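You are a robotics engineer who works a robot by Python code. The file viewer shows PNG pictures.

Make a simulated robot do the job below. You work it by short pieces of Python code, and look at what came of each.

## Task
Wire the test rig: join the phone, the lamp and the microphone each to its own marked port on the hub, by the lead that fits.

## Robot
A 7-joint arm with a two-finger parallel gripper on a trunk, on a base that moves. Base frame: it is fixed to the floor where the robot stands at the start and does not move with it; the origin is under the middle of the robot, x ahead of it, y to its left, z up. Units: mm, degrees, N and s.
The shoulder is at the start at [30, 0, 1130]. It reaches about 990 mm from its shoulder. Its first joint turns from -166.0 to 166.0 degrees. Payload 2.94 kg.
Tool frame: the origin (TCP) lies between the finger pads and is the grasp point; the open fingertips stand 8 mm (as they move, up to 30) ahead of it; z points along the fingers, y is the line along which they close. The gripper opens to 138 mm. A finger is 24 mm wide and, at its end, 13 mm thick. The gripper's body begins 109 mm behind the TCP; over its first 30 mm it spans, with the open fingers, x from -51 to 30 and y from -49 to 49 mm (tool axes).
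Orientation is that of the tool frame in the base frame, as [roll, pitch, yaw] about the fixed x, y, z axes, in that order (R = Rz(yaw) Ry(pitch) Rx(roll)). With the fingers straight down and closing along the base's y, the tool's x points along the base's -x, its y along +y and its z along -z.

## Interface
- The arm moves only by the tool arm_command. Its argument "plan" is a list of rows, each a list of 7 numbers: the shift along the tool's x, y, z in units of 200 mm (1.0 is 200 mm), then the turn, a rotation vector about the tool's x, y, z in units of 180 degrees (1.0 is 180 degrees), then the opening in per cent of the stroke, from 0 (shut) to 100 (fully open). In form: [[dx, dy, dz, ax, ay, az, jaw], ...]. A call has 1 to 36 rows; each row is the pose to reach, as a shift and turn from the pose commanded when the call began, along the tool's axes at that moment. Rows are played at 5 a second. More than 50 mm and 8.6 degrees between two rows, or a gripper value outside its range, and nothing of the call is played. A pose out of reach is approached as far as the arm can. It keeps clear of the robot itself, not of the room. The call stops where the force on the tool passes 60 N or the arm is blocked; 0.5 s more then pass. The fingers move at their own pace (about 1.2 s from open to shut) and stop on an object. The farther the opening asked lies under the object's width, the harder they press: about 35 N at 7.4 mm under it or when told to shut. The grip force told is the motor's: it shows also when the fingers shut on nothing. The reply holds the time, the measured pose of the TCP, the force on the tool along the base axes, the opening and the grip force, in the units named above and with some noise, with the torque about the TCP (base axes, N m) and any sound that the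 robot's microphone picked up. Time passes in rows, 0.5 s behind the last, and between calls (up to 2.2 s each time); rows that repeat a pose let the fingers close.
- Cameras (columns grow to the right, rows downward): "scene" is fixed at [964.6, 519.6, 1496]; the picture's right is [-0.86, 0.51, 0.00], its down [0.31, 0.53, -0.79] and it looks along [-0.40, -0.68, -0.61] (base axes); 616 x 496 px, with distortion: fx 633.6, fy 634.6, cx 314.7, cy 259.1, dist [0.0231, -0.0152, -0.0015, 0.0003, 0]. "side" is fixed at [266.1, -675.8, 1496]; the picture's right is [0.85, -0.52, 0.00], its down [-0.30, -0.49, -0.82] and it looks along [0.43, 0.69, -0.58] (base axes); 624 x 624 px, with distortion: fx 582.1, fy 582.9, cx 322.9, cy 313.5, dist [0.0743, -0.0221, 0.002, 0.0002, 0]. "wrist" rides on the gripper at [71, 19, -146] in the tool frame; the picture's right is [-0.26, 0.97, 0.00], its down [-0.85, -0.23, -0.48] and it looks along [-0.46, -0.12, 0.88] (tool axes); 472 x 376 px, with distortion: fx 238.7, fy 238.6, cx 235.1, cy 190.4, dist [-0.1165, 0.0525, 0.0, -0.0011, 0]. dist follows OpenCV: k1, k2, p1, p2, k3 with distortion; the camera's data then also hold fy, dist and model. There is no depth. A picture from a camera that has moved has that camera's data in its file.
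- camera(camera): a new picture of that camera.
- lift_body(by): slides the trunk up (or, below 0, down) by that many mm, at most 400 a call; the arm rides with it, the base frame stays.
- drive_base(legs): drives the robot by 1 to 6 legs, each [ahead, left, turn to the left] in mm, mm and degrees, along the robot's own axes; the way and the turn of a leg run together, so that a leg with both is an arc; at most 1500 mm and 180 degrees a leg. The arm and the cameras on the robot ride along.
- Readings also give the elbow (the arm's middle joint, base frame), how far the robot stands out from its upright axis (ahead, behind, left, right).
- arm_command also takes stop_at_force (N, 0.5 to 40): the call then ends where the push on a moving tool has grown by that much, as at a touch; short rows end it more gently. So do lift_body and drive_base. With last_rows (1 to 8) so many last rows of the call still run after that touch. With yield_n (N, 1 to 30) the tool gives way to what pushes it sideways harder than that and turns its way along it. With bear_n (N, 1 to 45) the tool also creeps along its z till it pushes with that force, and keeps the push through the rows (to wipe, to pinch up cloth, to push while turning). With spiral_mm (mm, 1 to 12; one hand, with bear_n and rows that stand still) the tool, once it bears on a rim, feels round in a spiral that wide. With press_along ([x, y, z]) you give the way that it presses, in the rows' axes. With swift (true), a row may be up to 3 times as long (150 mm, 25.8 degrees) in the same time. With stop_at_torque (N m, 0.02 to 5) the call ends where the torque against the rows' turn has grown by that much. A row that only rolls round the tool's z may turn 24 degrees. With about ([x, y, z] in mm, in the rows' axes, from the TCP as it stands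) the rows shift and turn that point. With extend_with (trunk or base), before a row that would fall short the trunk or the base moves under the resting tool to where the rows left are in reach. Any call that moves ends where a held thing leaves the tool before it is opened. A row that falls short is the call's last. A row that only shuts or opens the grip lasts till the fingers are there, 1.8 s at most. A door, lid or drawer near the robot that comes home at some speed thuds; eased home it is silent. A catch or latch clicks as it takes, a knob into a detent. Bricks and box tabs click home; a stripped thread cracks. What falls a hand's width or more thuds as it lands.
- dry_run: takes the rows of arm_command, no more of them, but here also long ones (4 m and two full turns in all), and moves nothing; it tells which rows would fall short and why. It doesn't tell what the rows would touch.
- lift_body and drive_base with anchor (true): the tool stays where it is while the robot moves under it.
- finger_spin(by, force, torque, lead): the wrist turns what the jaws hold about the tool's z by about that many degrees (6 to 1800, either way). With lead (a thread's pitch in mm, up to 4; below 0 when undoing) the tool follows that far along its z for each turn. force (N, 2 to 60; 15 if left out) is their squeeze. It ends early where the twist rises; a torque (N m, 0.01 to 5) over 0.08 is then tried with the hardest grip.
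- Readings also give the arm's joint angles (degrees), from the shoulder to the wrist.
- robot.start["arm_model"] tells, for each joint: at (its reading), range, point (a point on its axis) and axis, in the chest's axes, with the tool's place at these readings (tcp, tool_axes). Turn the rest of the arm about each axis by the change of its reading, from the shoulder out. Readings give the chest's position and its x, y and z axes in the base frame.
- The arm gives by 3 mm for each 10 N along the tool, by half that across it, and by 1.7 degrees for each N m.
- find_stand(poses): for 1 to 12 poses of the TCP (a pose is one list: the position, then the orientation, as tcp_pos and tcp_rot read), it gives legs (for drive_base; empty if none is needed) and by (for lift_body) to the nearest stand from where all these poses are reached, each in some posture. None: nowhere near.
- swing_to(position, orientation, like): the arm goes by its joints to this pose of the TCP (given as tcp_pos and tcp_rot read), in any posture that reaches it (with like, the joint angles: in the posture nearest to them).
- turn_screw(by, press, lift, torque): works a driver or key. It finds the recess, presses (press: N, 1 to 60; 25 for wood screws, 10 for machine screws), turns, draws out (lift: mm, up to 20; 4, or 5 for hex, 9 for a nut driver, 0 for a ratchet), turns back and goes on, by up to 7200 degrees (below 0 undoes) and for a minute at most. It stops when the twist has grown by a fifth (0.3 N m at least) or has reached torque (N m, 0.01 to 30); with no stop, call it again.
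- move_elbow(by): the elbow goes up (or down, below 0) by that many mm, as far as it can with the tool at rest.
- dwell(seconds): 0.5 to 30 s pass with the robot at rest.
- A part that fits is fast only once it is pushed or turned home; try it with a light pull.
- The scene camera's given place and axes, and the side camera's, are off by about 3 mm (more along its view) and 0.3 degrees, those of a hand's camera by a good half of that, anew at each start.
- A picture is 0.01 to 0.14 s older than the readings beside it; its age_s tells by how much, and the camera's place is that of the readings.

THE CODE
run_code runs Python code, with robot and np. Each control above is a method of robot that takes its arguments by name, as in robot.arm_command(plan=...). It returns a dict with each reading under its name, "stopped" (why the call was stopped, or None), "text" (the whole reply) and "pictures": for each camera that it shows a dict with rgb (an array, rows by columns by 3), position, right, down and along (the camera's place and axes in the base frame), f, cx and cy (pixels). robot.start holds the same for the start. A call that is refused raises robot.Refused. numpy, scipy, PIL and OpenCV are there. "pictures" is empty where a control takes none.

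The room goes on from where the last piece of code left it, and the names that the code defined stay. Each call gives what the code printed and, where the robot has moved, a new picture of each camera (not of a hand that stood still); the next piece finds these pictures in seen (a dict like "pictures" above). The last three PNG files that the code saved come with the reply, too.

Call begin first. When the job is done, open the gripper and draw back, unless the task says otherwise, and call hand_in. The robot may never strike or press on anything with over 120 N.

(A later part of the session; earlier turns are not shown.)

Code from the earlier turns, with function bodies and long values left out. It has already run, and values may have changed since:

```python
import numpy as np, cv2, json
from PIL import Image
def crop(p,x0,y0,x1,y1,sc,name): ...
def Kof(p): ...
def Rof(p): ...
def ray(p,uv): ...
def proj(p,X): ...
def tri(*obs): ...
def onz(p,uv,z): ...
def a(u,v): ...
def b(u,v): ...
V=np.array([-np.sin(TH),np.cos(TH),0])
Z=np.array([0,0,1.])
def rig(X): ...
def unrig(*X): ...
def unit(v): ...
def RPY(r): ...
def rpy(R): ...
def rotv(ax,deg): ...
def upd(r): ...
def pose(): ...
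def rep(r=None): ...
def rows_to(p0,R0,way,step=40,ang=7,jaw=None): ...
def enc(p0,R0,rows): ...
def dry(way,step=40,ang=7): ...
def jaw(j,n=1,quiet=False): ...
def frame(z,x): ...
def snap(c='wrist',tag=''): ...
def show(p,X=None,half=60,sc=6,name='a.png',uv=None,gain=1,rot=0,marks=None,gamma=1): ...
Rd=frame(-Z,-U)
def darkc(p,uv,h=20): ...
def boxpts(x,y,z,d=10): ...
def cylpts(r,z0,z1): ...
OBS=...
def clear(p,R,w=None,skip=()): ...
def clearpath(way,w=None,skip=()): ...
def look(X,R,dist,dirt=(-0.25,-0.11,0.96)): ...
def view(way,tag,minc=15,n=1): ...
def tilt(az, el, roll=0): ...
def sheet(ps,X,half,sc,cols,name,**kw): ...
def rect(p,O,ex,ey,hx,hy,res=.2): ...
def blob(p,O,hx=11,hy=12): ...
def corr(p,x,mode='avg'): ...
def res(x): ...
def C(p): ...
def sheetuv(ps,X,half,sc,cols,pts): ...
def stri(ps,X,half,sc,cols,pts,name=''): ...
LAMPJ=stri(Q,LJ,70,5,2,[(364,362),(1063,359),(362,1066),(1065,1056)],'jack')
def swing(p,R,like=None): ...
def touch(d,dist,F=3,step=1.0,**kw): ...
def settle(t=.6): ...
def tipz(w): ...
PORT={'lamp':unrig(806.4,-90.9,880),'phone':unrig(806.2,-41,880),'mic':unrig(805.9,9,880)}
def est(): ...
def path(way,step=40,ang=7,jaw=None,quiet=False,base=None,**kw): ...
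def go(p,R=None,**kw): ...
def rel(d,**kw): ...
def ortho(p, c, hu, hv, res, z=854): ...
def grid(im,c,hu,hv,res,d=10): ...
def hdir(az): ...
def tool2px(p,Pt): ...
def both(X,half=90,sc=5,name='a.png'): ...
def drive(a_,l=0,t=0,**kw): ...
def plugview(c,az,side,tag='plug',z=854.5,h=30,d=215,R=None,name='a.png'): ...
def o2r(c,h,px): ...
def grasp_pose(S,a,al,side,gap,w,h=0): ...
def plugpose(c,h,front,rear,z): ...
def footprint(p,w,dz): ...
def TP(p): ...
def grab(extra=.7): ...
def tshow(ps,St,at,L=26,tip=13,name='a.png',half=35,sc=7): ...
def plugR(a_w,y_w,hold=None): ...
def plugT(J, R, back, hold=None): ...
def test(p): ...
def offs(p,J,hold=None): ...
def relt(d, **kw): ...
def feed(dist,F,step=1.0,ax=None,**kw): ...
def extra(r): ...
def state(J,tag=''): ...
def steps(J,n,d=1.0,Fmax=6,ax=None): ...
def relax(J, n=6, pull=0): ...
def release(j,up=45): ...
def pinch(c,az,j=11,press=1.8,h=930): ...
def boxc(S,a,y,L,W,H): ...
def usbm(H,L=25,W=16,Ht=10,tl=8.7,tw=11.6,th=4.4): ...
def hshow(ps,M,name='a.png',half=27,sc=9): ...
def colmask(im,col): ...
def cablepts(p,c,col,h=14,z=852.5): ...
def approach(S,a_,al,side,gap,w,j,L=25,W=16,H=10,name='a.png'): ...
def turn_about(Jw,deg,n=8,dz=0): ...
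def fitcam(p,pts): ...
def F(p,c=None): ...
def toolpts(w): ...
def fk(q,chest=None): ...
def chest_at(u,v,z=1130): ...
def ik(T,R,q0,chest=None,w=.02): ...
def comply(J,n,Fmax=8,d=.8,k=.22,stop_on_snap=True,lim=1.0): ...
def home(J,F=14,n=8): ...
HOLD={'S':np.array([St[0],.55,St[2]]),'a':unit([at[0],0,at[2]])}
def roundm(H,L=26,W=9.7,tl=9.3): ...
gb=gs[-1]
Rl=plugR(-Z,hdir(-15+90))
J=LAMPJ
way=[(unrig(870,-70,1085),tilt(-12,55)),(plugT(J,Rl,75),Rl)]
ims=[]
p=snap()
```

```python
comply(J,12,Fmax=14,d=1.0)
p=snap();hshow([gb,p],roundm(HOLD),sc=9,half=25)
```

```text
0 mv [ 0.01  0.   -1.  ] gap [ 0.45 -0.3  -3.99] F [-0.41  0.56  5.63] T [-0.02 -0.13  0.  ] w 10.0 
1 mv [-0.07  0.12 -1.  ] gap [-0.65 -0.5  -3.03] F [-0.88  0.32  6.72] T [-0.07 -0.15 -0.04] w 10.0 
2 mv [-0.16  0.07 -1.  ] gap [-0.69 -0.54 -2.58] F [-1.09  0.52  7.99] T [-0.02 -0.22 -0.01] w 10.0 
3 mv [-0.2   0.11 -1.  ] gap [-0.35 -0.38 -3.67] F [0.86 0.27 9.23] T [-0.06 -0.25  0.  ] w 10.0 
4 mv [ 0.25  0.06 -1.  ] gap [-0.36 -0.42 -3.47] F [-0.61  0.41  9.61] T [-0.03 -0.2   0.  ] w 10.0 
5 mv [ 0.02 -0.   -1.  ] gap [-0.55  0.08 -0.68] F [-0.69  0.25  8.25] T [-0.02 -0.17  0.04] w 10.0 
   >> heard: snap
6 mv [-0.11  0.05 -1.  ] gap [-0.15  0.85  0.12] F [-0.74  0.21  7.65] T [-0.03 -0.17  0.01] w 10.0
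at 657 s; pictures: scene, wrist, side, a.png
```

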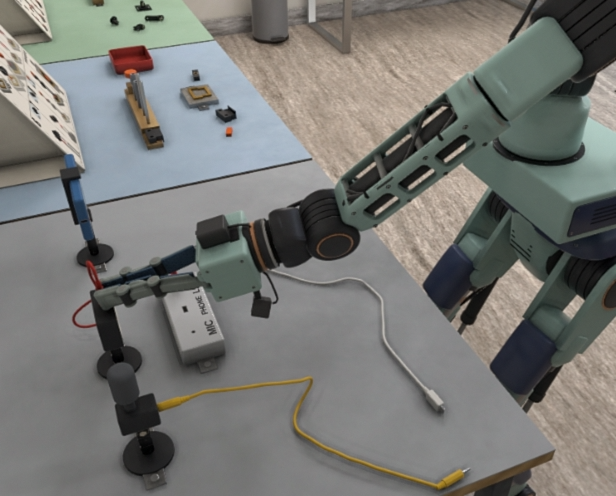

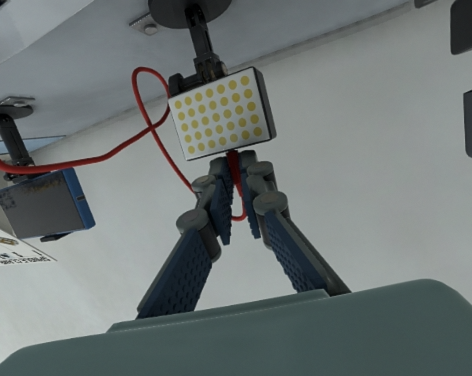

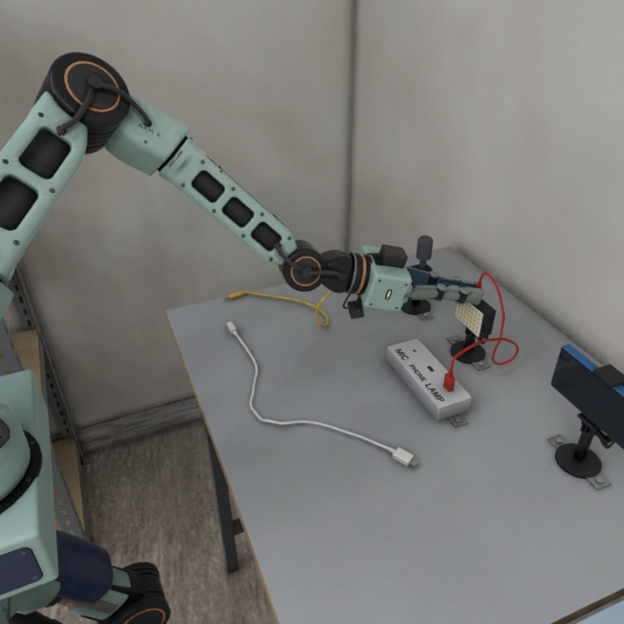

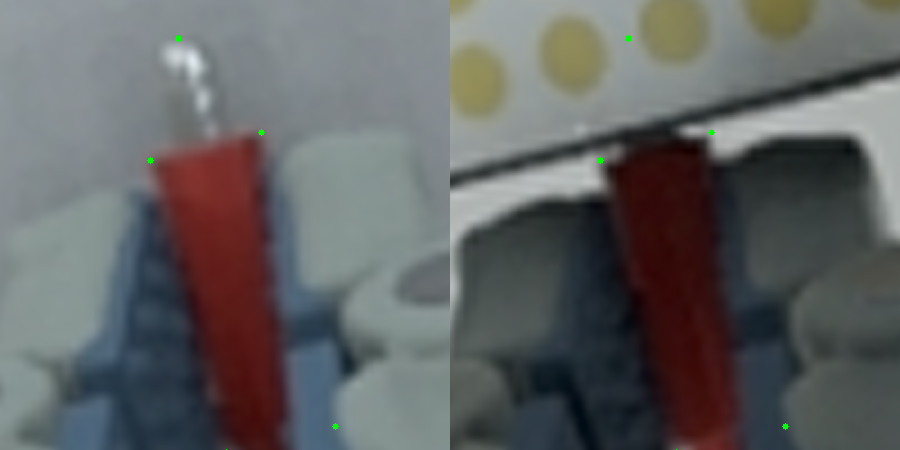

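```python
home(J);p1=snap()
relax(J,n=8);relax(J,pull=3);p2=snap();relax(J,pull=-1,n=4)
hshow([gb,p1,p2],roundm(HOLD),sc=9,half=25)
```

```text
0 mv [ 0.01 -0.   -1.  ] gap [-0.32  0.28  0.18] F [-0.8   0.78  9.16] T [-0.04 -0.18 -0.04] w 10.0 
0 mv [-0.22  0.1  -1.  ] gap [-0.32  0.28  0.18] F [-0.85  0.55  9.06] T [-0.04 -0.19  0.02] w 10.0 
0 mv [-0.12  0.13 -1.  ] gap [-0.43  0.37  0.23] F [-1.81 -0.09 10.32] T [-0.07 -0.19  0.02] w 10.0 
0 mv [-0.31 -0.04 -1.01] gap [-0.31  0.4   0.24] F [ 0.83  0.31 11.49] T [-0.05 -0.3   0.05] w 10.0 
0 mv [ 0.18  0.   -1.  ] gap [-0.45  0.27  0.21] F [ 0.65 -0.26 13.38] T [-0.07 -0.3   0.06] w 10.0 
0 mv [ 0.28  0.   -0.99] gap [-0.46  0.22  0.21] F [-1.4   0.5  14.89] T [-0.06 -0.32 -0.01] w 10.0 
  relax F [-1.44  0.89 14.95] gap [-0.46  0.22  0.21]
  relax F [-1.58 -0.25 13.59] gap [-0.44  0.25  0.3 ]
  relax F [ 0.55 -0.69 11.64] gap [-0.4   0.25  0.34]
  relax F [1.48 0.31 8.23] gap [-0.46  0.28  0.33]
  relax F [1.4  0.03 7.28] gap [-0.48  0.29  0.32]
  relax F [1.73 0.21 5.86] gap [-0.47  0.3   0.22]
  relax F [ 1.67 -0.17  4.24] gap [-0.48  0.21  0.36]
  relax F [1.76 0.18 2.72] gap [-0.58  0.21  0.26]
  relax F [0.21 0.41 3.48] gap [-0.48  0.13  0.39]
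  relax F [-0.5  -0.96  2.37] gap [-0.56  0.22  0.29]
  relax F [ 0.8  -0.73  0.87] gap [-0.52  0.22  0.34]
  relax F [-0.01 -0.12  0.19] gap [-0.54  0.31  0.34]
  relax F [-2.25  0.55 -0.16] gap [-0.21 -0.64  1.03]
  relax F [-2.08  0.76 -2.26] gap [-0.3  -0.75  0.97]
  relax F [-0.82  0.3  -3.31] gap [-0.29 -0.7   0.97]
  relax F [ 1.35 -0.36 -3.62] gap [-0.22 -0.68  1.03]
  relax F [-0.85 -0.68 -1.13] gap [-0.26 -0.67  0.98]
  relax F [-0.18 -0.05  0.18] gap [-0.21 -0.71  1.04]
at 682 s; pictures: scene, wrist, side, a.png
```

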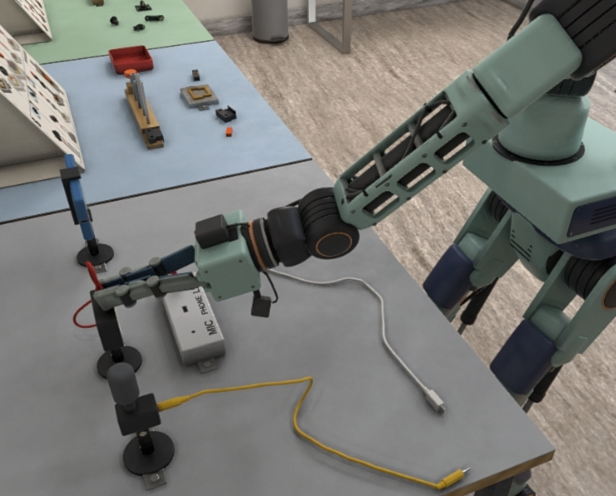

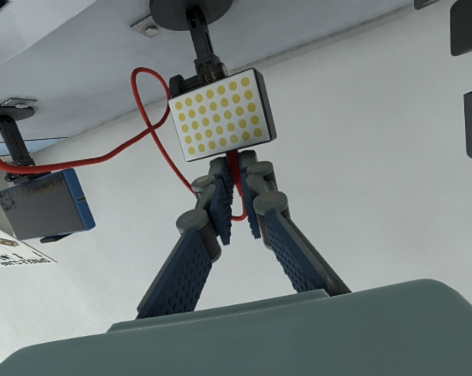

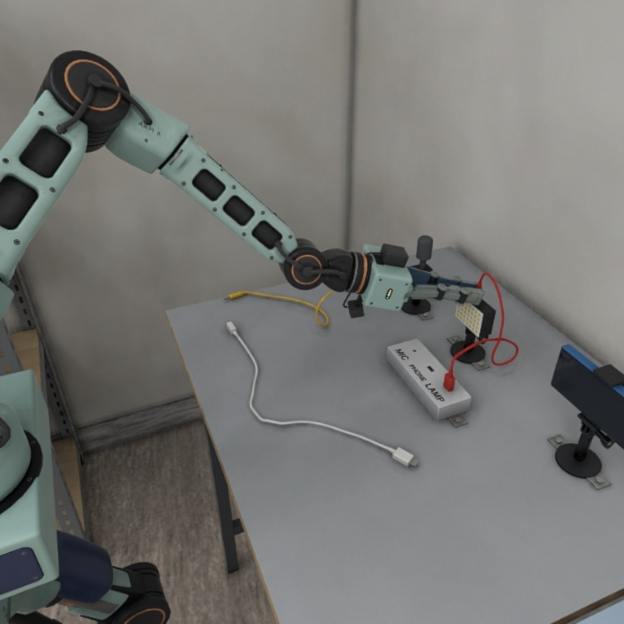

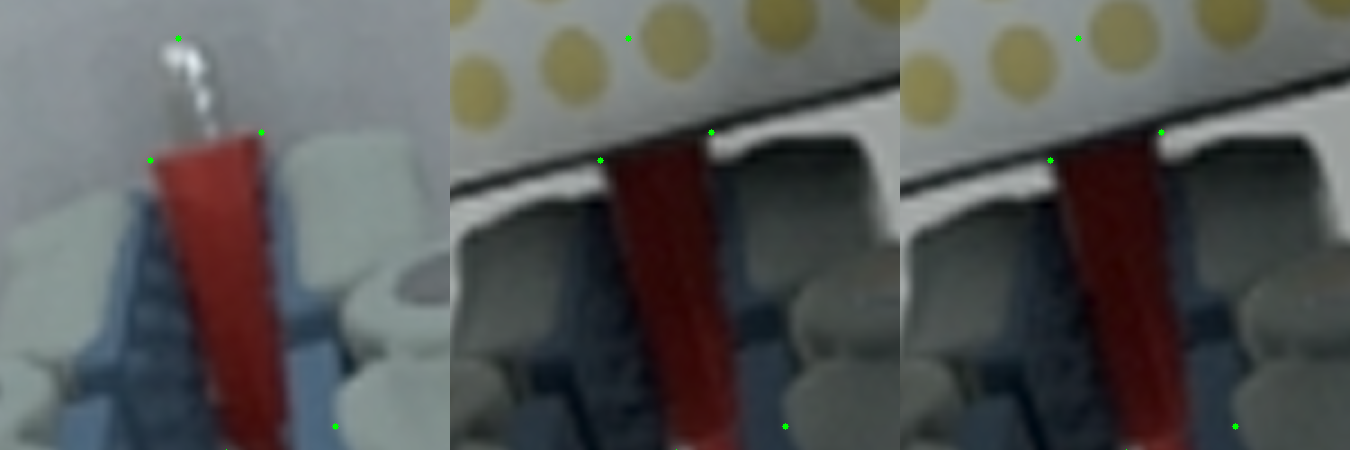

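```python
release(14,60)
p=snap();show(C(p),J+10*Z,60,6,'b.png',gamma=.7)
OBS['lampB']=((900,990),(-60,10),(961,1050))
way=[(unrig(770,30,1060),tilt(-10,60)),(unrig(700,100,1080),tilt(0,20)),(unrig(640,250,1020),Rd)]
print(dry(way),clearpath(way));path(way,step=25,ang=4,jaw=70)
py=plugview((578,320),195,1,z=854.7,h=30)
```

```text
open 19.3 [ 0.08 -0.04  0.18]
t 686.8 pos [822.5, -99.1, 998.6] rig [828.19  20.67 998.6 ] rot [179.6, 74.3, 156.6] F [0.6, -0.8, 0.2] T [0.02, 0.01, 0.0] w 19.3 g 0.0 q [-62.6, 54.9, -47.7, 114.3, 44.1, -33.1, 13.7]  
b.png origin 175 81 scale 6
every row is in reach ((50.7, 'fing', 'lampB'), 0, 27)
t 691.8 pos [670.2, 155.9, 1018.5] rig [ 640.68  251.01 1018.5 ] rot [-179.8, -0.2, 171.3] F [0.7, -0.3, -0.2] T [0.0, -0.02, -0.04] w 96.3 g 0.0 q [-66.8, 47.9, -53.3, 75.9, 38.0, 74.8, 13.6]  
plug 178 (52.3, 'fing', 'table') err [0.88 1.27 0.79] [-67.0, 57.3, -45.1, 71.2, 40.4, 67.4, 5.6]
at 694 s; pictures: scene, wrist, side, b.png, a.png
```

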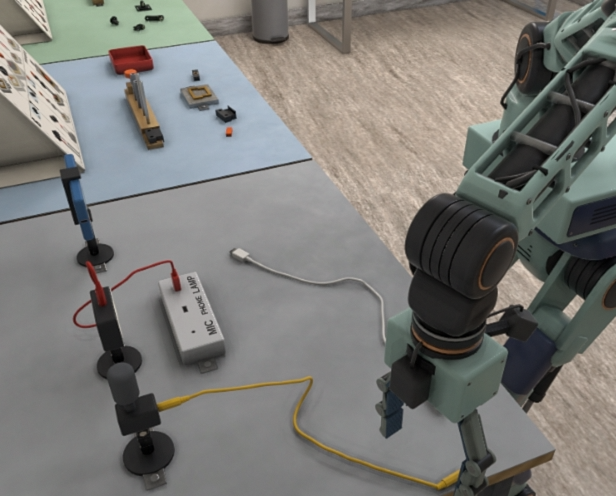

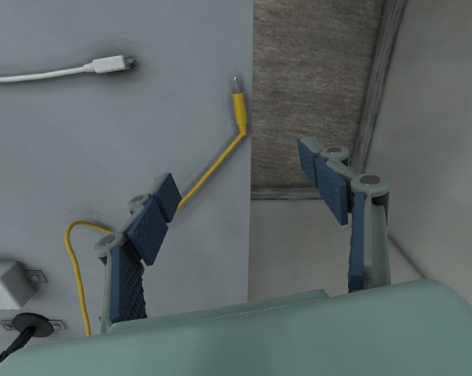

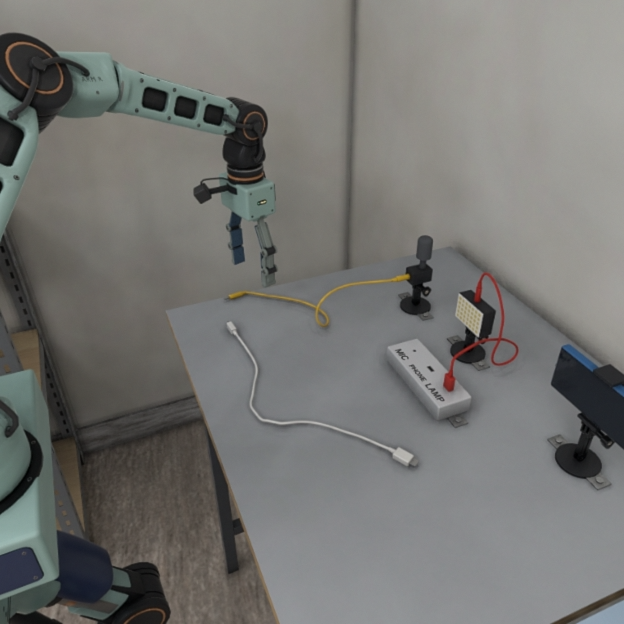

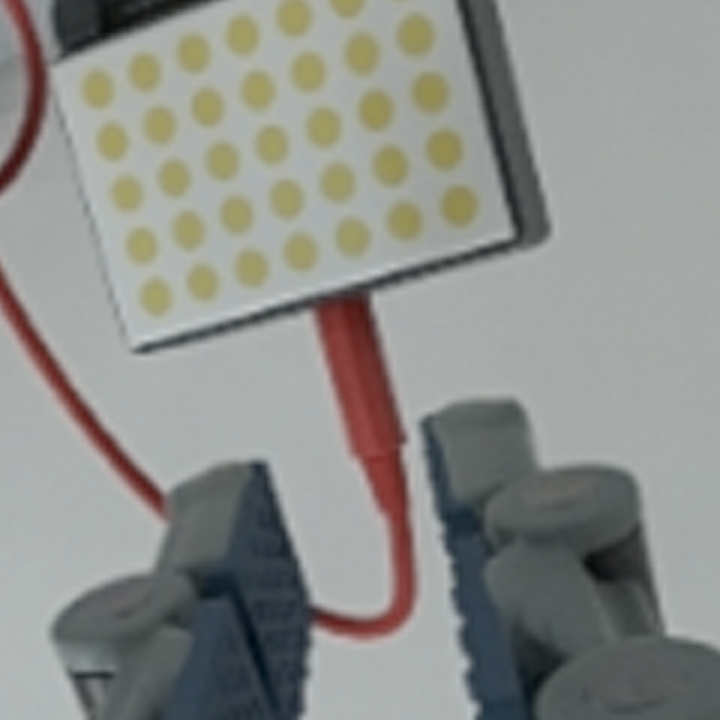

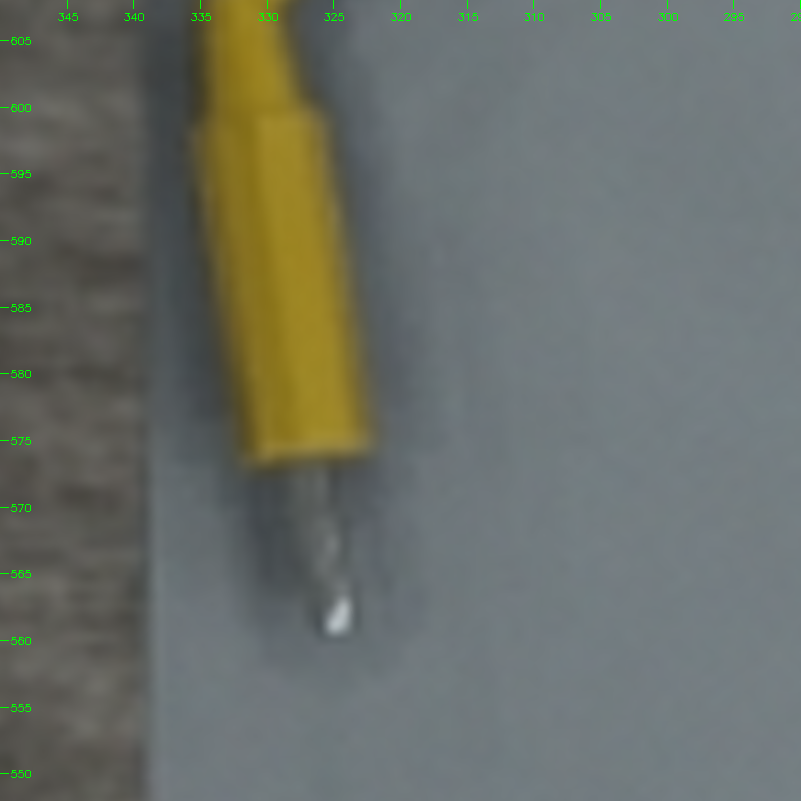

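```python
S,a_=plugpose((578,320),30,[(240,468),(378,452)],[(190,122),(325,106)],854.6)
rel([0,0,30],quiet=True)
drive(-50,110,anchor=True)
r=upd(robot.move_elbow(by=60));rep()
T,R=grasp_pose(S,a_,22,1,1.5,10)
H={'S':R.T@(S-T),'a':R.T@a_};Jm=PORT['mic']
for az in (0,-15,15):
    Rl=plugR(-Z,hdir(az+90),H)
    way=[(T+50*Z,R),(T,R),(T+100*Z,R),(unrig(640,200,1020),Rd),(unrig(720,80,1030),tilt(az,50)),(plugT(Jm,Rl,60,H),Rl),(plugT(Jm,Rl,-2,H),Rl)]
    print(az,dry(way),clear(plugT(Jm,Rl,0,H),Rl,10)[:4])
T,R,p=approach(S,a_,22,1,1.5,10,15,L=26,W=9.7,H=0)
```

```text
shoulder [573.5  326.82] len 26.23588013103434 az -171.53402568847932
drive -50 110 took 3.0 None [100.21  14.11   0.  ] -7.9
t 699.3 pos [665.1, 232.2, 952.0] rig [624.61 325.78 952.  ] rot [-180.0, -0.2, -173.3] F [-0.1, -0.2, 0.3] T [-0.03, 0.03, -0.03] w 96.7 g 0.0 q [-38.8, 43.2, -11.7, 78.0, 9.3, 59.9, 10.9]  
0 every row is in reach [(0.5, 'fing', 'hub'), (9.9, 'fing2', 'hub'), (22.4, 'cam', 'table'), (31.5, 'fing', 'table')]
-15 every row is in reach [(0.5, 'fing', 'hub'), (9.9, 'fing2', 'hub'), (22.4, 'cam', 'table'), (31.5, 'fing', 'table')]
15 every row is in reach [(0.5, 'fing', 'hub'), (9.9, 'fing2', 'hub'), (22.4, 'cam', 'table'), (31.5, 'fing', 'table')]
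every row is in reach ((15.3, 'fing', 'table'), 7, 8)
t 701.7 pos [640.5, 240.6, 895.5] rig [599.06 330.54 895.5 ] rot [-179.9, -22.1, 179.9] F [0.6, -0.1, -0.5] T [0.0, 0.02, -0.02] w 20.4 g 0.0 q [-33.6, 61.4, -8.4, 55.6, 14.8, 84.6, 16.1]  
a.png origin 191 120 scale 8
at 702 s; pictures: scene, wrist, side, a.png
```

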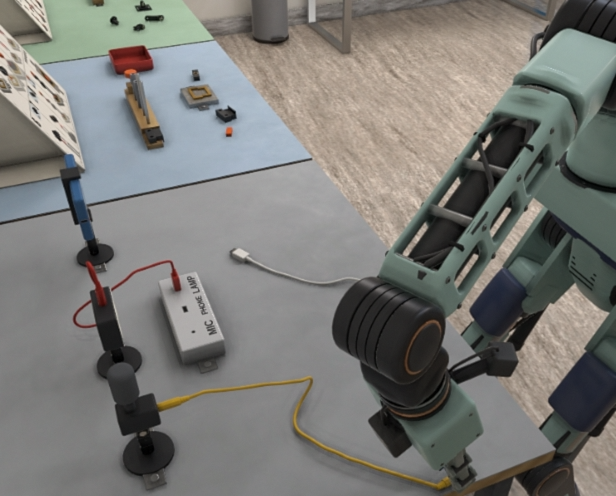

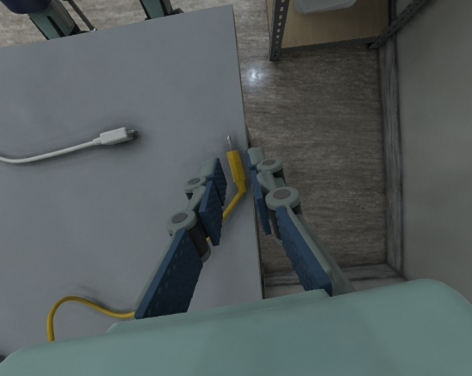

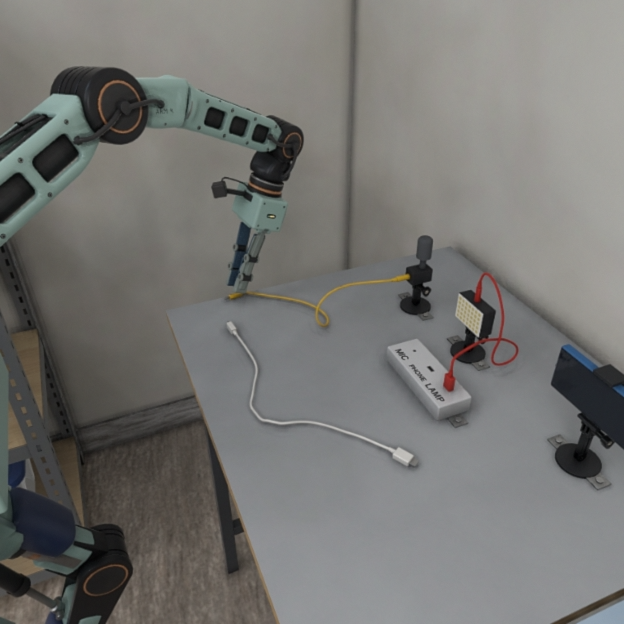

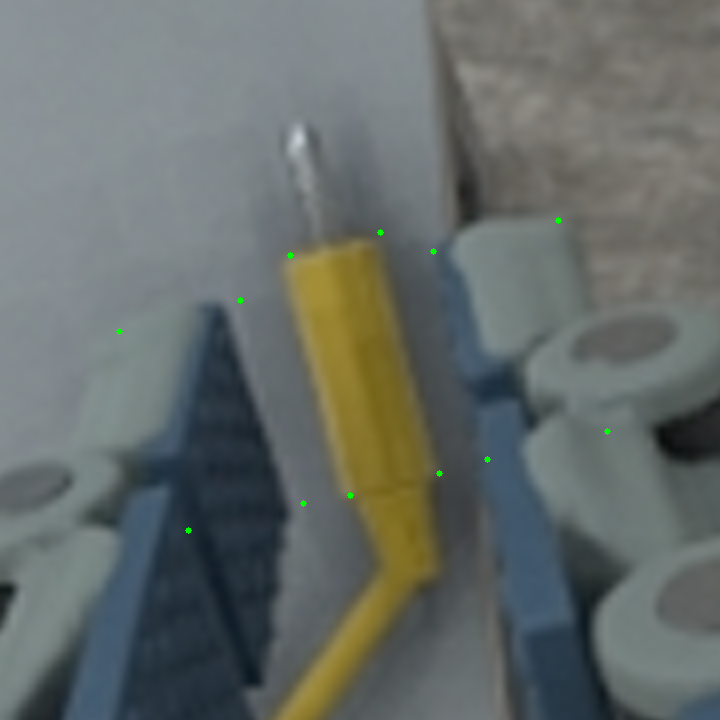

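```python
relt(-R[:,1]*2.5,quiet=True)
g0,g1=grab(.6)
T,R=test(g1);St=R.T@(S-T);at=R.T@a_;HOLD={'S':np.array([St[0],.55,St[2]]),'a':unit([at[0],0,at[2]])};print(St,HOLD)
gs=[g0,g1]
for d in (unrig(0,-3,2),unrig(0,-25,3),unrig(0,-10,20)):
    rel(d,step=4,quiet=True);settle(1);gs.append(snap());rep()
hshow(gs,roundm(HOLD,tl=13.3),sc=6,half=25)
```

```text
t 706.1 pos [639.4, 237.5, 880.0] rig [598.42 327.31 880.  ] rot [-179.8, -21.9, 180.0] F [0.4, 0.2, 0.0] T [-0.04, 0.01, 0.02] w 20.4 g 0.0 q [-33.2, 62.4, -8.3, 56.2, 14.7, 83.0, 15.6] STOP stopped in row 10: the force on the tool changed by as much as was asked; the commanded pose now lies on the row's line, as far along as the tool got
F [-0.1  -0.14  0.27]
t 708.1 pos [639.4, 237.0, 879.9] rig [598.49 326.82 879.9 ] rot [-179.9, -22.0, -179.5] F [0.1, -0.2, 0.3] T [0.03, 0.01, -0.01] w 9.9 g 34.9 q [-33.3, 62.4, -8.2, 56.2, 14.5, 83.0, 15.2]  
F [-0.34  0.47 -0.2 ]
[13.44  3.72 33.  ] {'S': array([13.44,  0.55, 33.  ]), 'a': array([0.93, 0.  , 0.37])}
t 710.3 pos [639.4, 233.9, 883.0] rig [598.94 323.75 883.  ] rot [-179.9, -22.0, -179.5] F [0.0, 0.7, 0.1] T [0.0, 0.01, -0.02] w 9.9 g 35.2 q [-33.1, 62.1, -8.3, 56.6, 14.4, 82.9, 14.9]  
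t 713.0 pos [633.6, 210.0, 884.8] rig [596.65 299.26 884.8 ] rot [-179.9, -22.0, -179.5] F [0.0, 1.0, -0.3] T [0.01, 0.01, -0.01] w 9.9 g 34.5 q [-31.6, 59.5, -8.6, 61.4, 13.9, 81.0, 12.7]  
t 715.5 pos [632.6, 199.4, 904.2] rig [597.19 288.63 904.2 ] rot [-179.9, -22.0, -179.5] F [0.1, 0.1, 0.5] T [-0.01, -0.01, 0.0] w 9.9 g 34.4 q [-31.0, 56.9, -8.8, 63.1, 13.4, 82.0, 12.0]
at 715 s; pictures: scene, wrist, side, a.png
```

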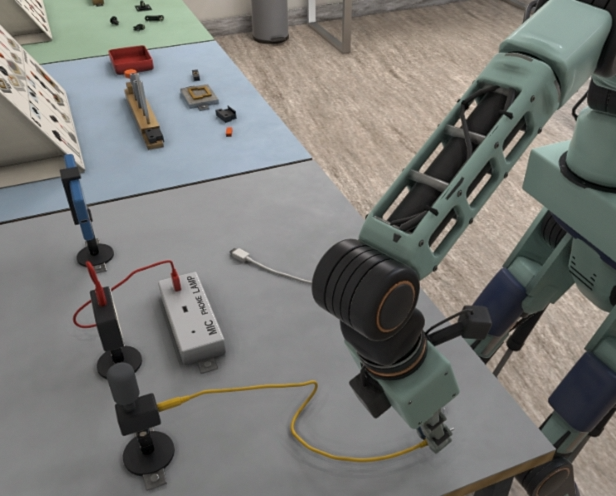

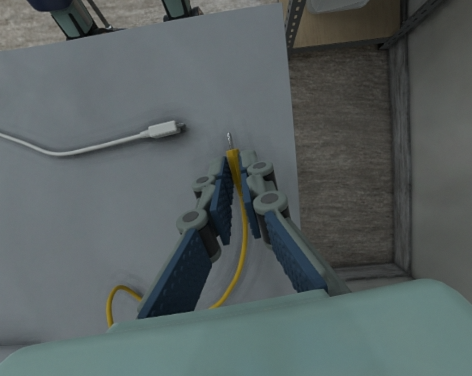

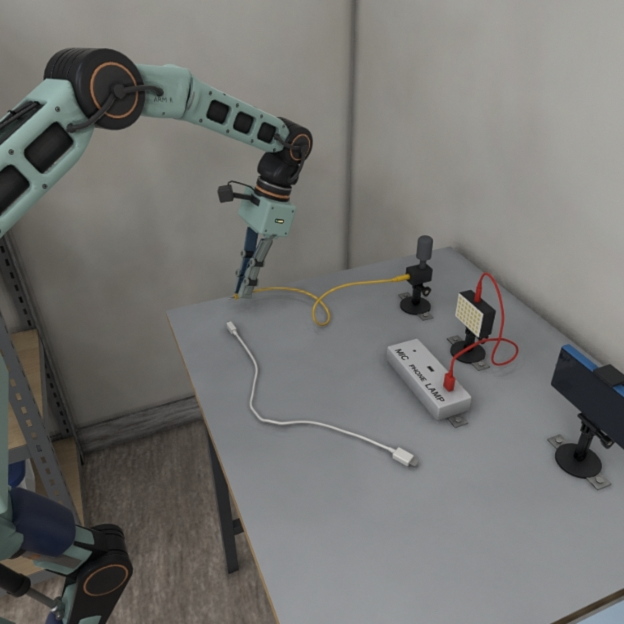

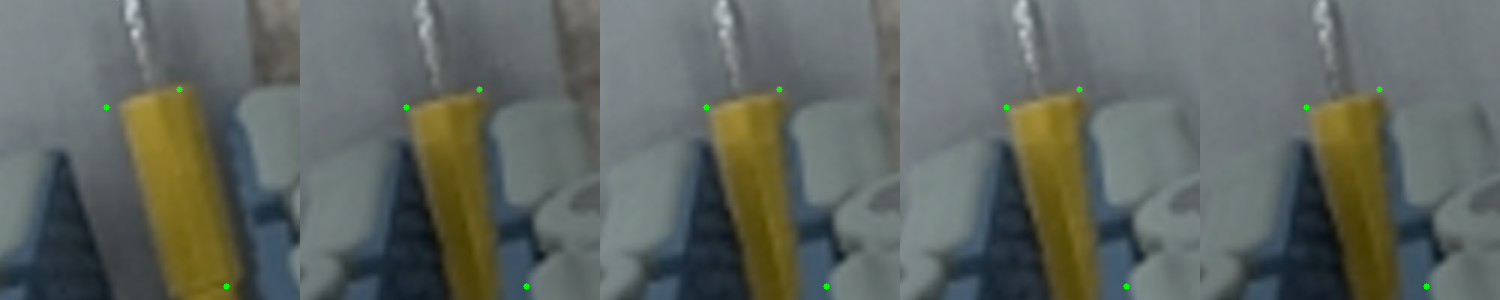

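```python
HOLD['S']-=.5*HOLD['a'];HOLD['S'][1]=.7;gb=gs[-1];J=PORT['mic']
Rl=plugR(-Z,hdir(15+90));T,R=est()
way=[(T+60*Z-20*V,R),(unrig(620,150,1010),frame(-Z,hdir(205))),(unrig(690,40,1030),tilt(20,40)),(plugT(J,Rl,80),Rl)]
print(dry(way+[(plugT(J,Rl,-2),Rl)]),clearpath(way,10))
path(way[:3],step=12,ang=3);settle()
both(unrig(770,90,930),110,3,'a.png')
```

```text
every row is in reach ((35.4, 'fing', 'table'), 0, 31)
t 722.1 pos [688.7, -58.2, 1029.4] rig [ 689.89   41.83 1029.4 ] rot [179.8, 39.9, -168.7] F [0.9, -0.3, -0.5] T [-0.01, 0.0, 0.01] w 9.9 g 35.3 q [21.3, 17.1, 18.0, 120.0, 57.5, 12.8, -78.3]
at 723 s; pictures: scene, wrist, side, a.png
```

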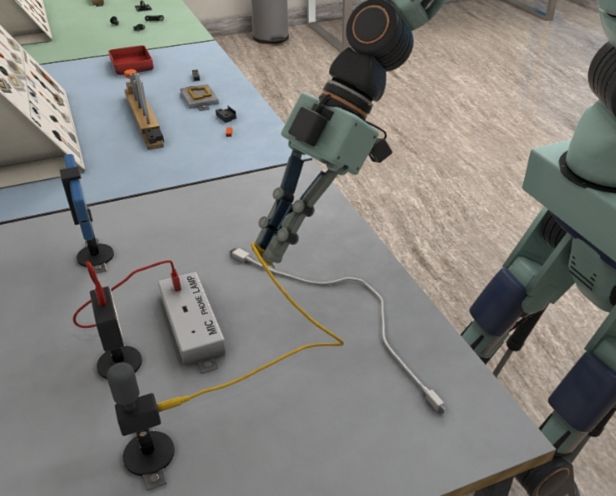

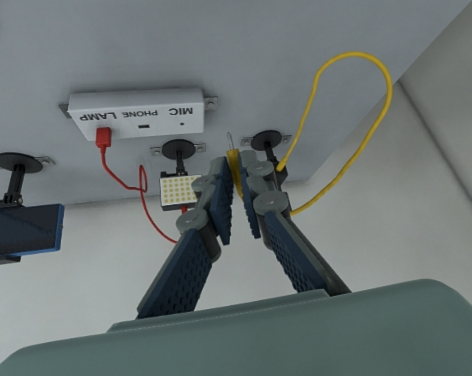

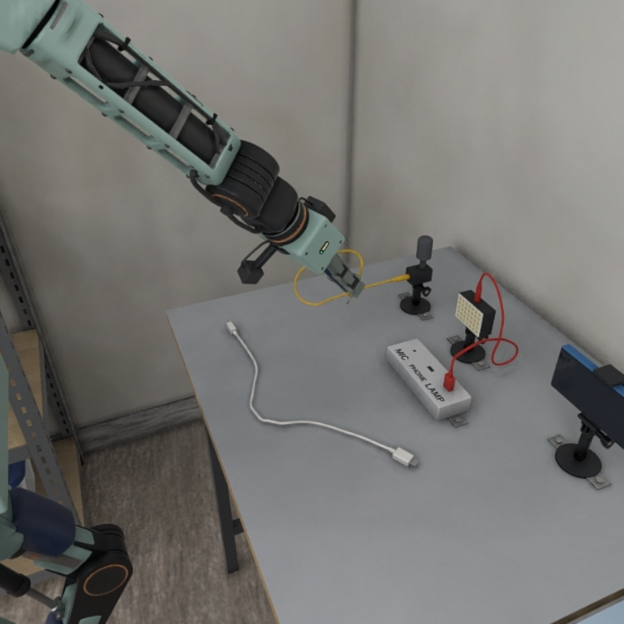

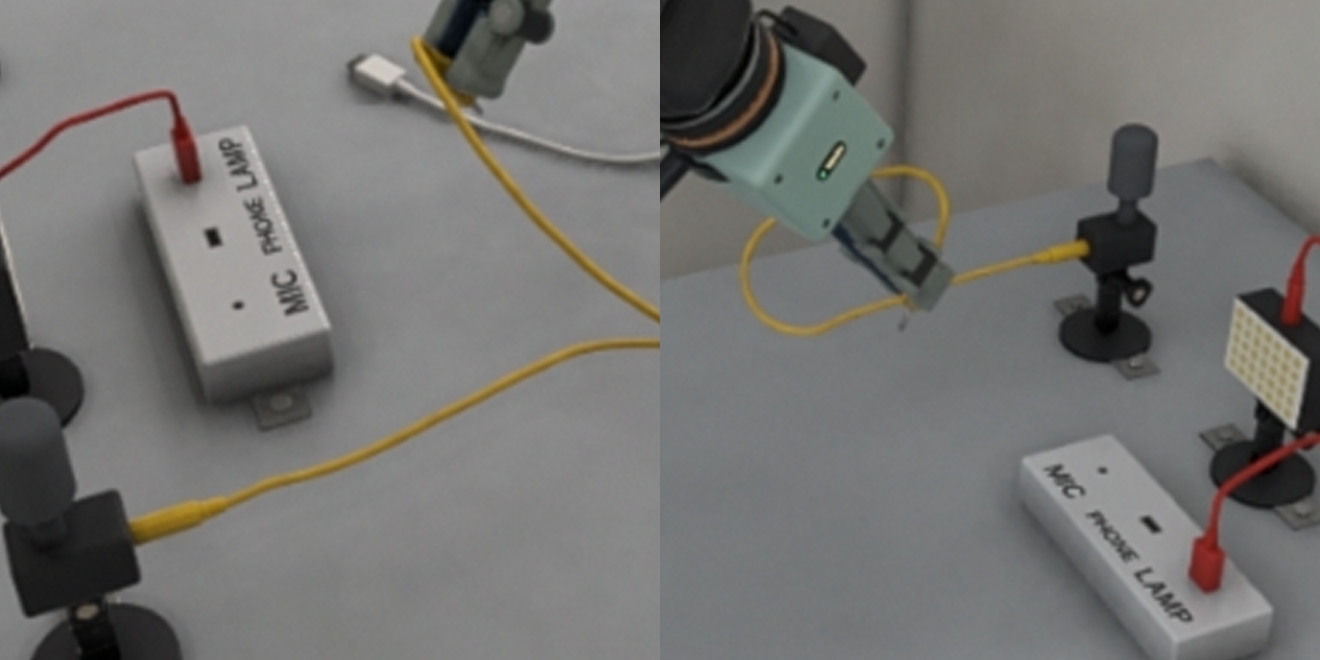

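```python
Rl=plugR(-Z,hdir(25+90))
way=[(plugT(J,Rl,85),Rl)];print(dry(way+[(plugT(J,Rl,-2),Rl)]),clearpath(way,10),clear(plugT(J,Rl,0),Rl,10)[:5])
path(way,step=10,ang=2.5);print(dry([(plugT(J,Rl,-3),Rl)]))
def aimcheck(J,Rl,backs,tl):
    ims=[]
    for back in backs:
        r=go(plugT(J,Rl,back),Rl,step=8,quiet=True,stop_at_force=4);p=state(J,str(back))
        T,R=test(p);aw=R@HOLD['a'];ax=[T+R@(HOLD['S']+l*HOLD['a']) for l in (0,tl)];Pz=ax[0]+((J-ax[0])@aw)*aw
        im=show(C(p),J-6*aw,25,10,name=None,marks=[Pz,*ax],gamma=.8)
        ims.append(im)
        if r['stopped']: print(r['stopped']);break
    Image.fromarray(np.hstack(ims)).save('a.png');rep()
aimcheck(J,Rl,(55,32,18),13.3)
```

```text
every row is in reach ((57.8, 'fing2', 'redA'), 7, 8) [(1.5, 'fing', 'hub'), (10.9, 'fing2', 'hub'), (23.3, 'cam', 'table'), (32.5, 'fing', 'table'), (41.9, 'fing2', 'table')]
t 725.4 pos [774.8, -116.1, 990.5] rig [783.44  -3.04 990.5 ] rot [179.6, 68.3, -163.9] F [-0.1, 0.9, 0.1] T [0.03, -0.03, 0.0] w 9.9 g 34.7 q [31.2, 41.2, 17.5, 113.4, 126.0, 42.0, -164.8]  
every row is in reach
55 socket-shoulder [  0.16  -0.43 -54.89] axis [ 0.  0. -1.] F [ 0.05 -0.36  0.01] T [-0.01 -0.    0.  ] w 9.9
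32 socket-shoulder [  1.41  -0.15 -31.74] axis [-0. -0. -1.] F [-0.44  0.19 -0.06] T [-0.04 -0.01  0.02] w 9.9
18 socket-shoulder [  0.94   0.22 -17.99] axis [-0. -0. -1.] F [-0.41  0.38 -0.13] T [ 0.01  0.03 -0.01] w 9.9
t 731.7 pos [773.3, -115.9, 923.4] rig [781.93  -3.06 923.4 ] rot [-179.7, 67.8, -162.9] F [-0.2, -0.8, 0.7] T [0.01, 0.03, -0.01] w 9.9 g 34.9 q [20.5, 49.1, 4.6, 111.3, 130.6, 51.5, -166.7]
at 732 s; pictures: scene, wrist, side, a.png
```

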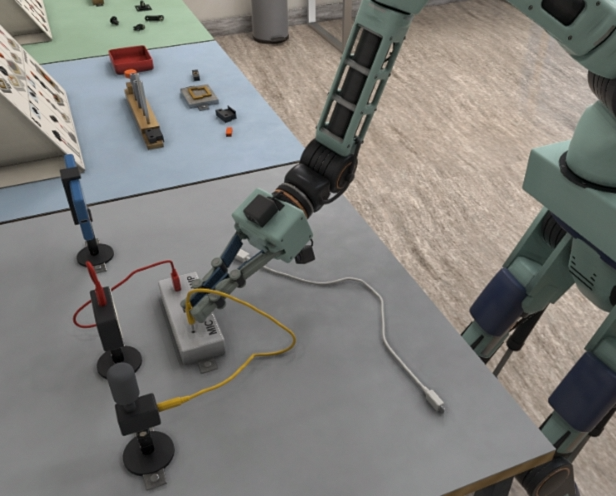

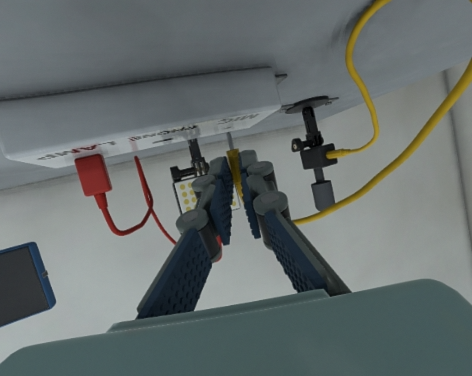

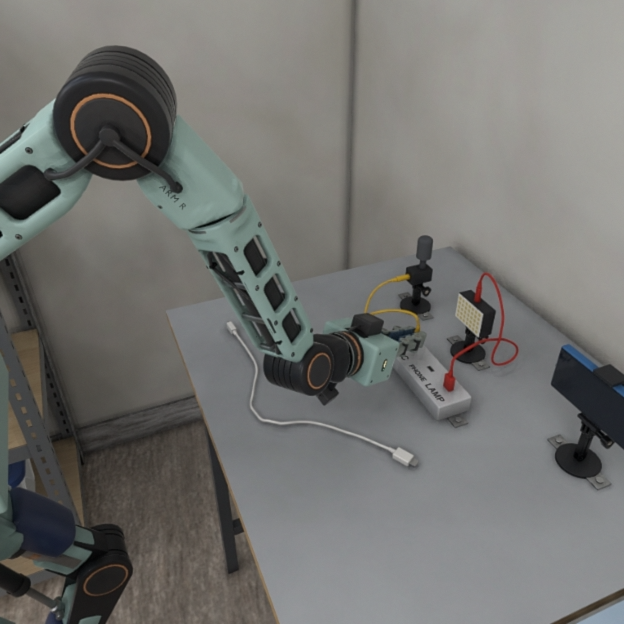

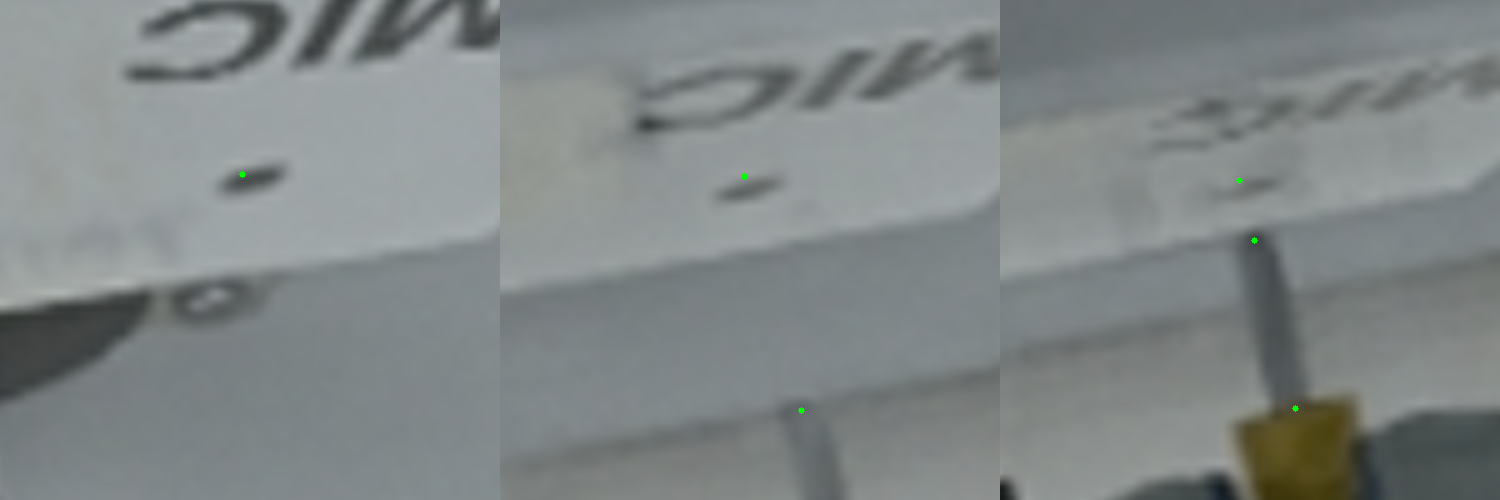

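```python
relt(Rl[:,1]*.4+hdir(25)*.3,quiet=True)
comply(J,11,Fmax=6,d=1.0)
p=snap();hshow([gb,p],roundm(HOLD,tl=13.3),sc=8,half=30)
```

```text
0 mv [-0. -0. -1.] gap [ -0.18   0.25 -15.99] F [ 0.15 -0.46 -0.29] T [-0.01  0.03 -0.01] w 9.9 
1 mv [-0. -0. -1.] gap [ -0.18   0.25 -16.09] F [ 0.16  0.13 -0.5 ] T [-0.05 -0.01  0.02] w 9.9 
2 mv [-0. -0. -1.] gap [ -0.09  -0.34 -14.59] F [-0.11 -0.08 -0.2 ] T [ 0.01 -0.03  0.02] w 9.9 
3 mv [-0. -0. -1.] gap [  0.77  -0.02 -12.39] F [-0.09  0.35 -0.41] T [ 0.02 -0.04  0.  ] w 9.9 
4 mv [-0. -0. -1.] gap [  0.13  -1.27 -12.29] F [-0.35 -0.6   0.49] T [-0.06 -0.02 -0.01] w 9.9 
5 mv [-0.08 -0.14 -1.  ] gap [  0.47  -1.17 -11.69] F [-0.54 -0.61  0.42] T [-0.03  0.02 -0.05] w 9.9 
6 mv [-0.12 -0.14 -1.  ] gap [ -0.67  -0.4  -12.83] F [-0.16 -0.25  1.2 ] T [-0.01 -0.07  0.01] w 9.9 
7 mv [-0. -0. -1.] gap [ -0.71  -0.42 -12.48] F [ 0.34 -0.09  1.74] T [ 0.02 -0.04 -0.03] w 9.9 
8 mv [ 0. -0. -1.] gap [-0.74 -1.23 -9.42] F [0.29 0.43 3.23] T [ 0.03 -0.07 -0.05] w 9.9 
9 mv [ 0. -0. -1.] gap [-0.74 -1.23 -8.92] F [0.55 0.09 3.59] T [ 0.02 -0.07  0.02] w 9.9 
10 mv [ 0. -0. -1.] gap [ 0.21  0.13 -7.48] F [0.26 0.38 2.32] T [ 0.02 -0.08  0.02] w 9.9
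at 743 s; pictures: scene, wrist, side, a.png
```

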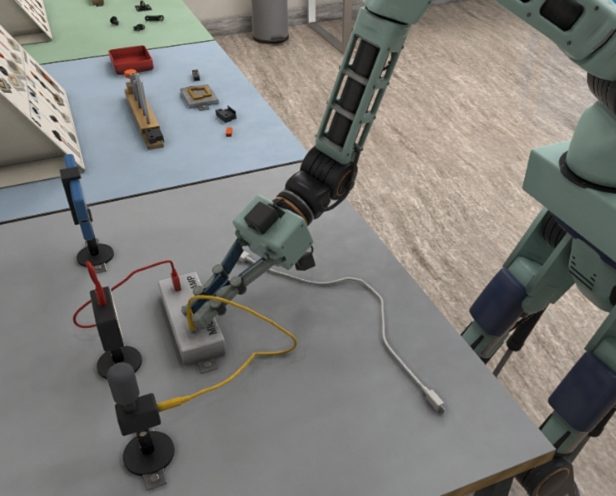

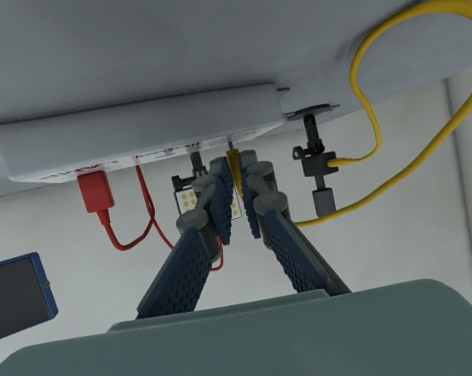

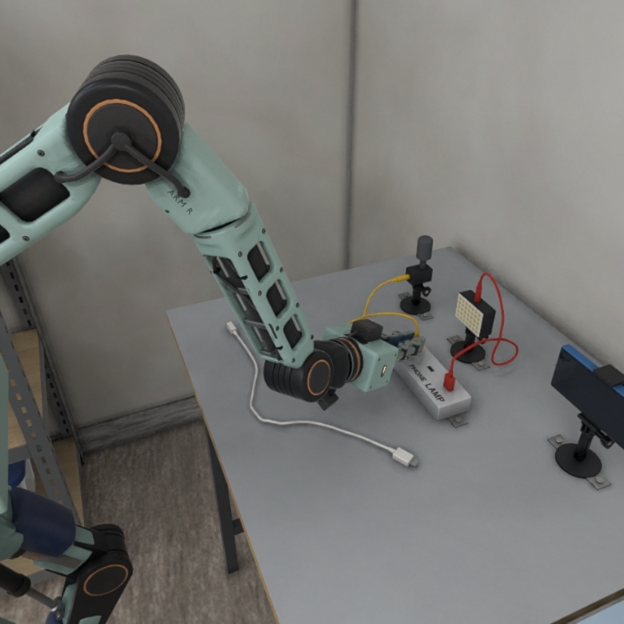

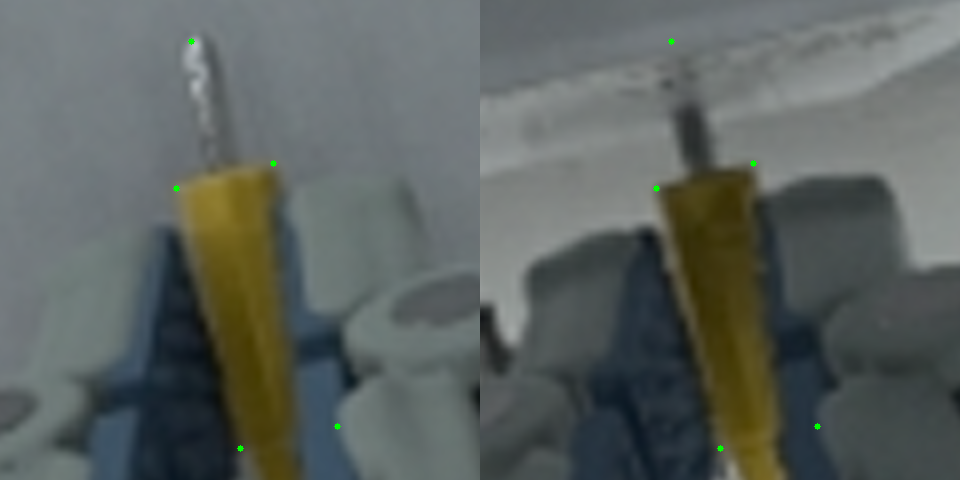

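```python
comply(J,14,Fmax=14,d=1.0)
print('home');home(J);p1=snap()
relax(J,n=8);relax(J,pull=3);p2=snap();relax(J,pull=-1,n=4)
hshow([gb,p1,p2],roundm(HOLD,tl=13.3),sc=8,half=30)
```

```text
0 mv [ 0.16  0.08 -1.  ] gap [ 0.21  0.13 -7.48] F [ 0.32 -0.05  2.93] T [ 0.04 -0.07 -0.03] w 9.9 
1 mv [ 0. -0. -1.] gap [ 0.18  0.11 -7.02] F [-0.1  -0.1   4.08] T [ 0.   -0.08 -0.01] w 9.9 
2 mv [ 0. -0. -1.] gap [-0.21 -1.28 -6.91] F [-0.48 -0.11  5.25] T [ 0.07 -0.06 -0.02] w 9.9 
3 mv [ 0.01 -0.   -1.  ] gap [-0.3  -1.25 -6.71] F [-2.1   0.55  6.21] T [ 0.11 -0.04  0.04] w 9.9 
4 mv [-0.45  0.12 -1.  ] gap [ 0.88 -0.62 -5.61] F [-1.07 -0.    6.51] T [ 0.06 -0.11  0.  ] w 9.9 
5 mv [-0.22  0.01 -1.  ] gap [ 0.95 -0.67 -5.34] F [ 0.33 -0.38  7.61] T [ 0.08 -0.19 -0.01] w 9.9 
6 mv [ 0.01  0.01 -1.  ] gap [ 0.15  0.07 -4.44] F [-1.05 -0.11  9.42] T [ 0.1  -0.18  0.  ] w 9.9 
7 mv [-0.2  -0.01 -1.  ] gap [ 0.21  0.06 -4.28] F [-0.88 -0.58  9.98] T [ 0.09 -0.17  0.  ] w 9.9 
   >> heard: snap
8 mv [-0.15 -0.11 -1.  ] gap [ 1.46 -0.7  -3.04] F [ 0.7  -0.58  8.44] T [ 0.05 -0.23 -0.04] w 9.9 
home
0 mv [ 0.21 -0.17 -1.  ] gap [ 1.46 -0.7  -3.04] F [ 0.79 -0.52  7.61] T [ 0.07 -0.19  0.  ] w 9.9 
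0 mv [ 0.26 -0.09 -1.  ] gap [-0.97 -0.82 -0.18] F [1.09 0.35 7.94] T [ 0.05 -0.2   0.  ] w 9.9 
0 mv [ 0.4   0.06 -1.  ] gap [-0.96 -0.78 -0.09] F [0.04 0.67 8.92] T [ 0.11 -0.22  0.01] w 9.9 
0 mv [-0.1   0.25 -1.  ] gap [-1.01 -0.84 -0.13] F [-1.65  0.01 10.99] T [ 0.12 -0.24  0.02] w 9.9 
0 mv [-0.31 -0.01 -1.  ] gap [-0.94 -0.79 -0.08] F [-0.95  0.53 11.65] T [ 0.16 -0.3   0.05] w 9.9 
0 mv [-0.21  0.1  -1.  ] gap [-1.   -0.76 -0.12] F [-2.2  -0.51 13.44] T [ 0.13 -0.26  0.03] w 9.9 
0 mv [-0.51 -0.07 -1.01] gap [-1.   -0.81 -0.11] F [-1.08 -0.9  14.48] T [ 0.06 -0.33 -0.02] w 9.9 
  relax F [-0.93 -0.51 14.58] gap [-0.98 -0.91 -0.01]
  relax F [ 0.37  0.41 12.94] gap [-0.92 -0.95 -0.07]
  relax F [ 0.57 -0.65  9.91] gap [-0.92 -0.87 -0.03]
  relax F [-0.33  0.38  8.47] gap [-0.92 -0.91  0.06]
  relax F [-0.28 -0.43  6.04] gap [-0.98 -0.83  0.04]
  relax F [2.39 0.59 3.6 ] gap [-0.83 -0.89  0.08]
  relax F [-0.11 -0.25  4.2 ] gap [-0.84 -0.96 -0.06]
  relax F [-0.06 -0.15  2.61] gap [-0.93 -0.92 -0.02]
  relax F [0.32 0.16 2.88] gap [-0.86 -0.95  0.03]
  relax F [1.4  1.44 0.01] gap [-0.85 -0.92 -0.07]
  relax F [1.14 2.02 0.52] gap [-0.87 -0.88 -0.07]
  relax F [ 0.08  0.94 -1.82] gap [-0.85 -0.84 -0.04]
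  relax F [-0.31  0.39 -2.64] gap [-0.84 -0.93 -0.04]
  relax F [-0.43  0.33 -3.68] gap [-0.84 -0.93 -0.14]
  relax F [-0.81 -0.41 -1.57] gap [-0.78 -0.95  0.01]
  relax F [-0.68 -0.34 -0.57] gap [-0.78 -0.95  0.01]
  relax F [-0.72  0.02 -0.47] gap [-0.78 -0.95  0.01]
at 778 s; pictures: scene, wrist, side, a.png
```

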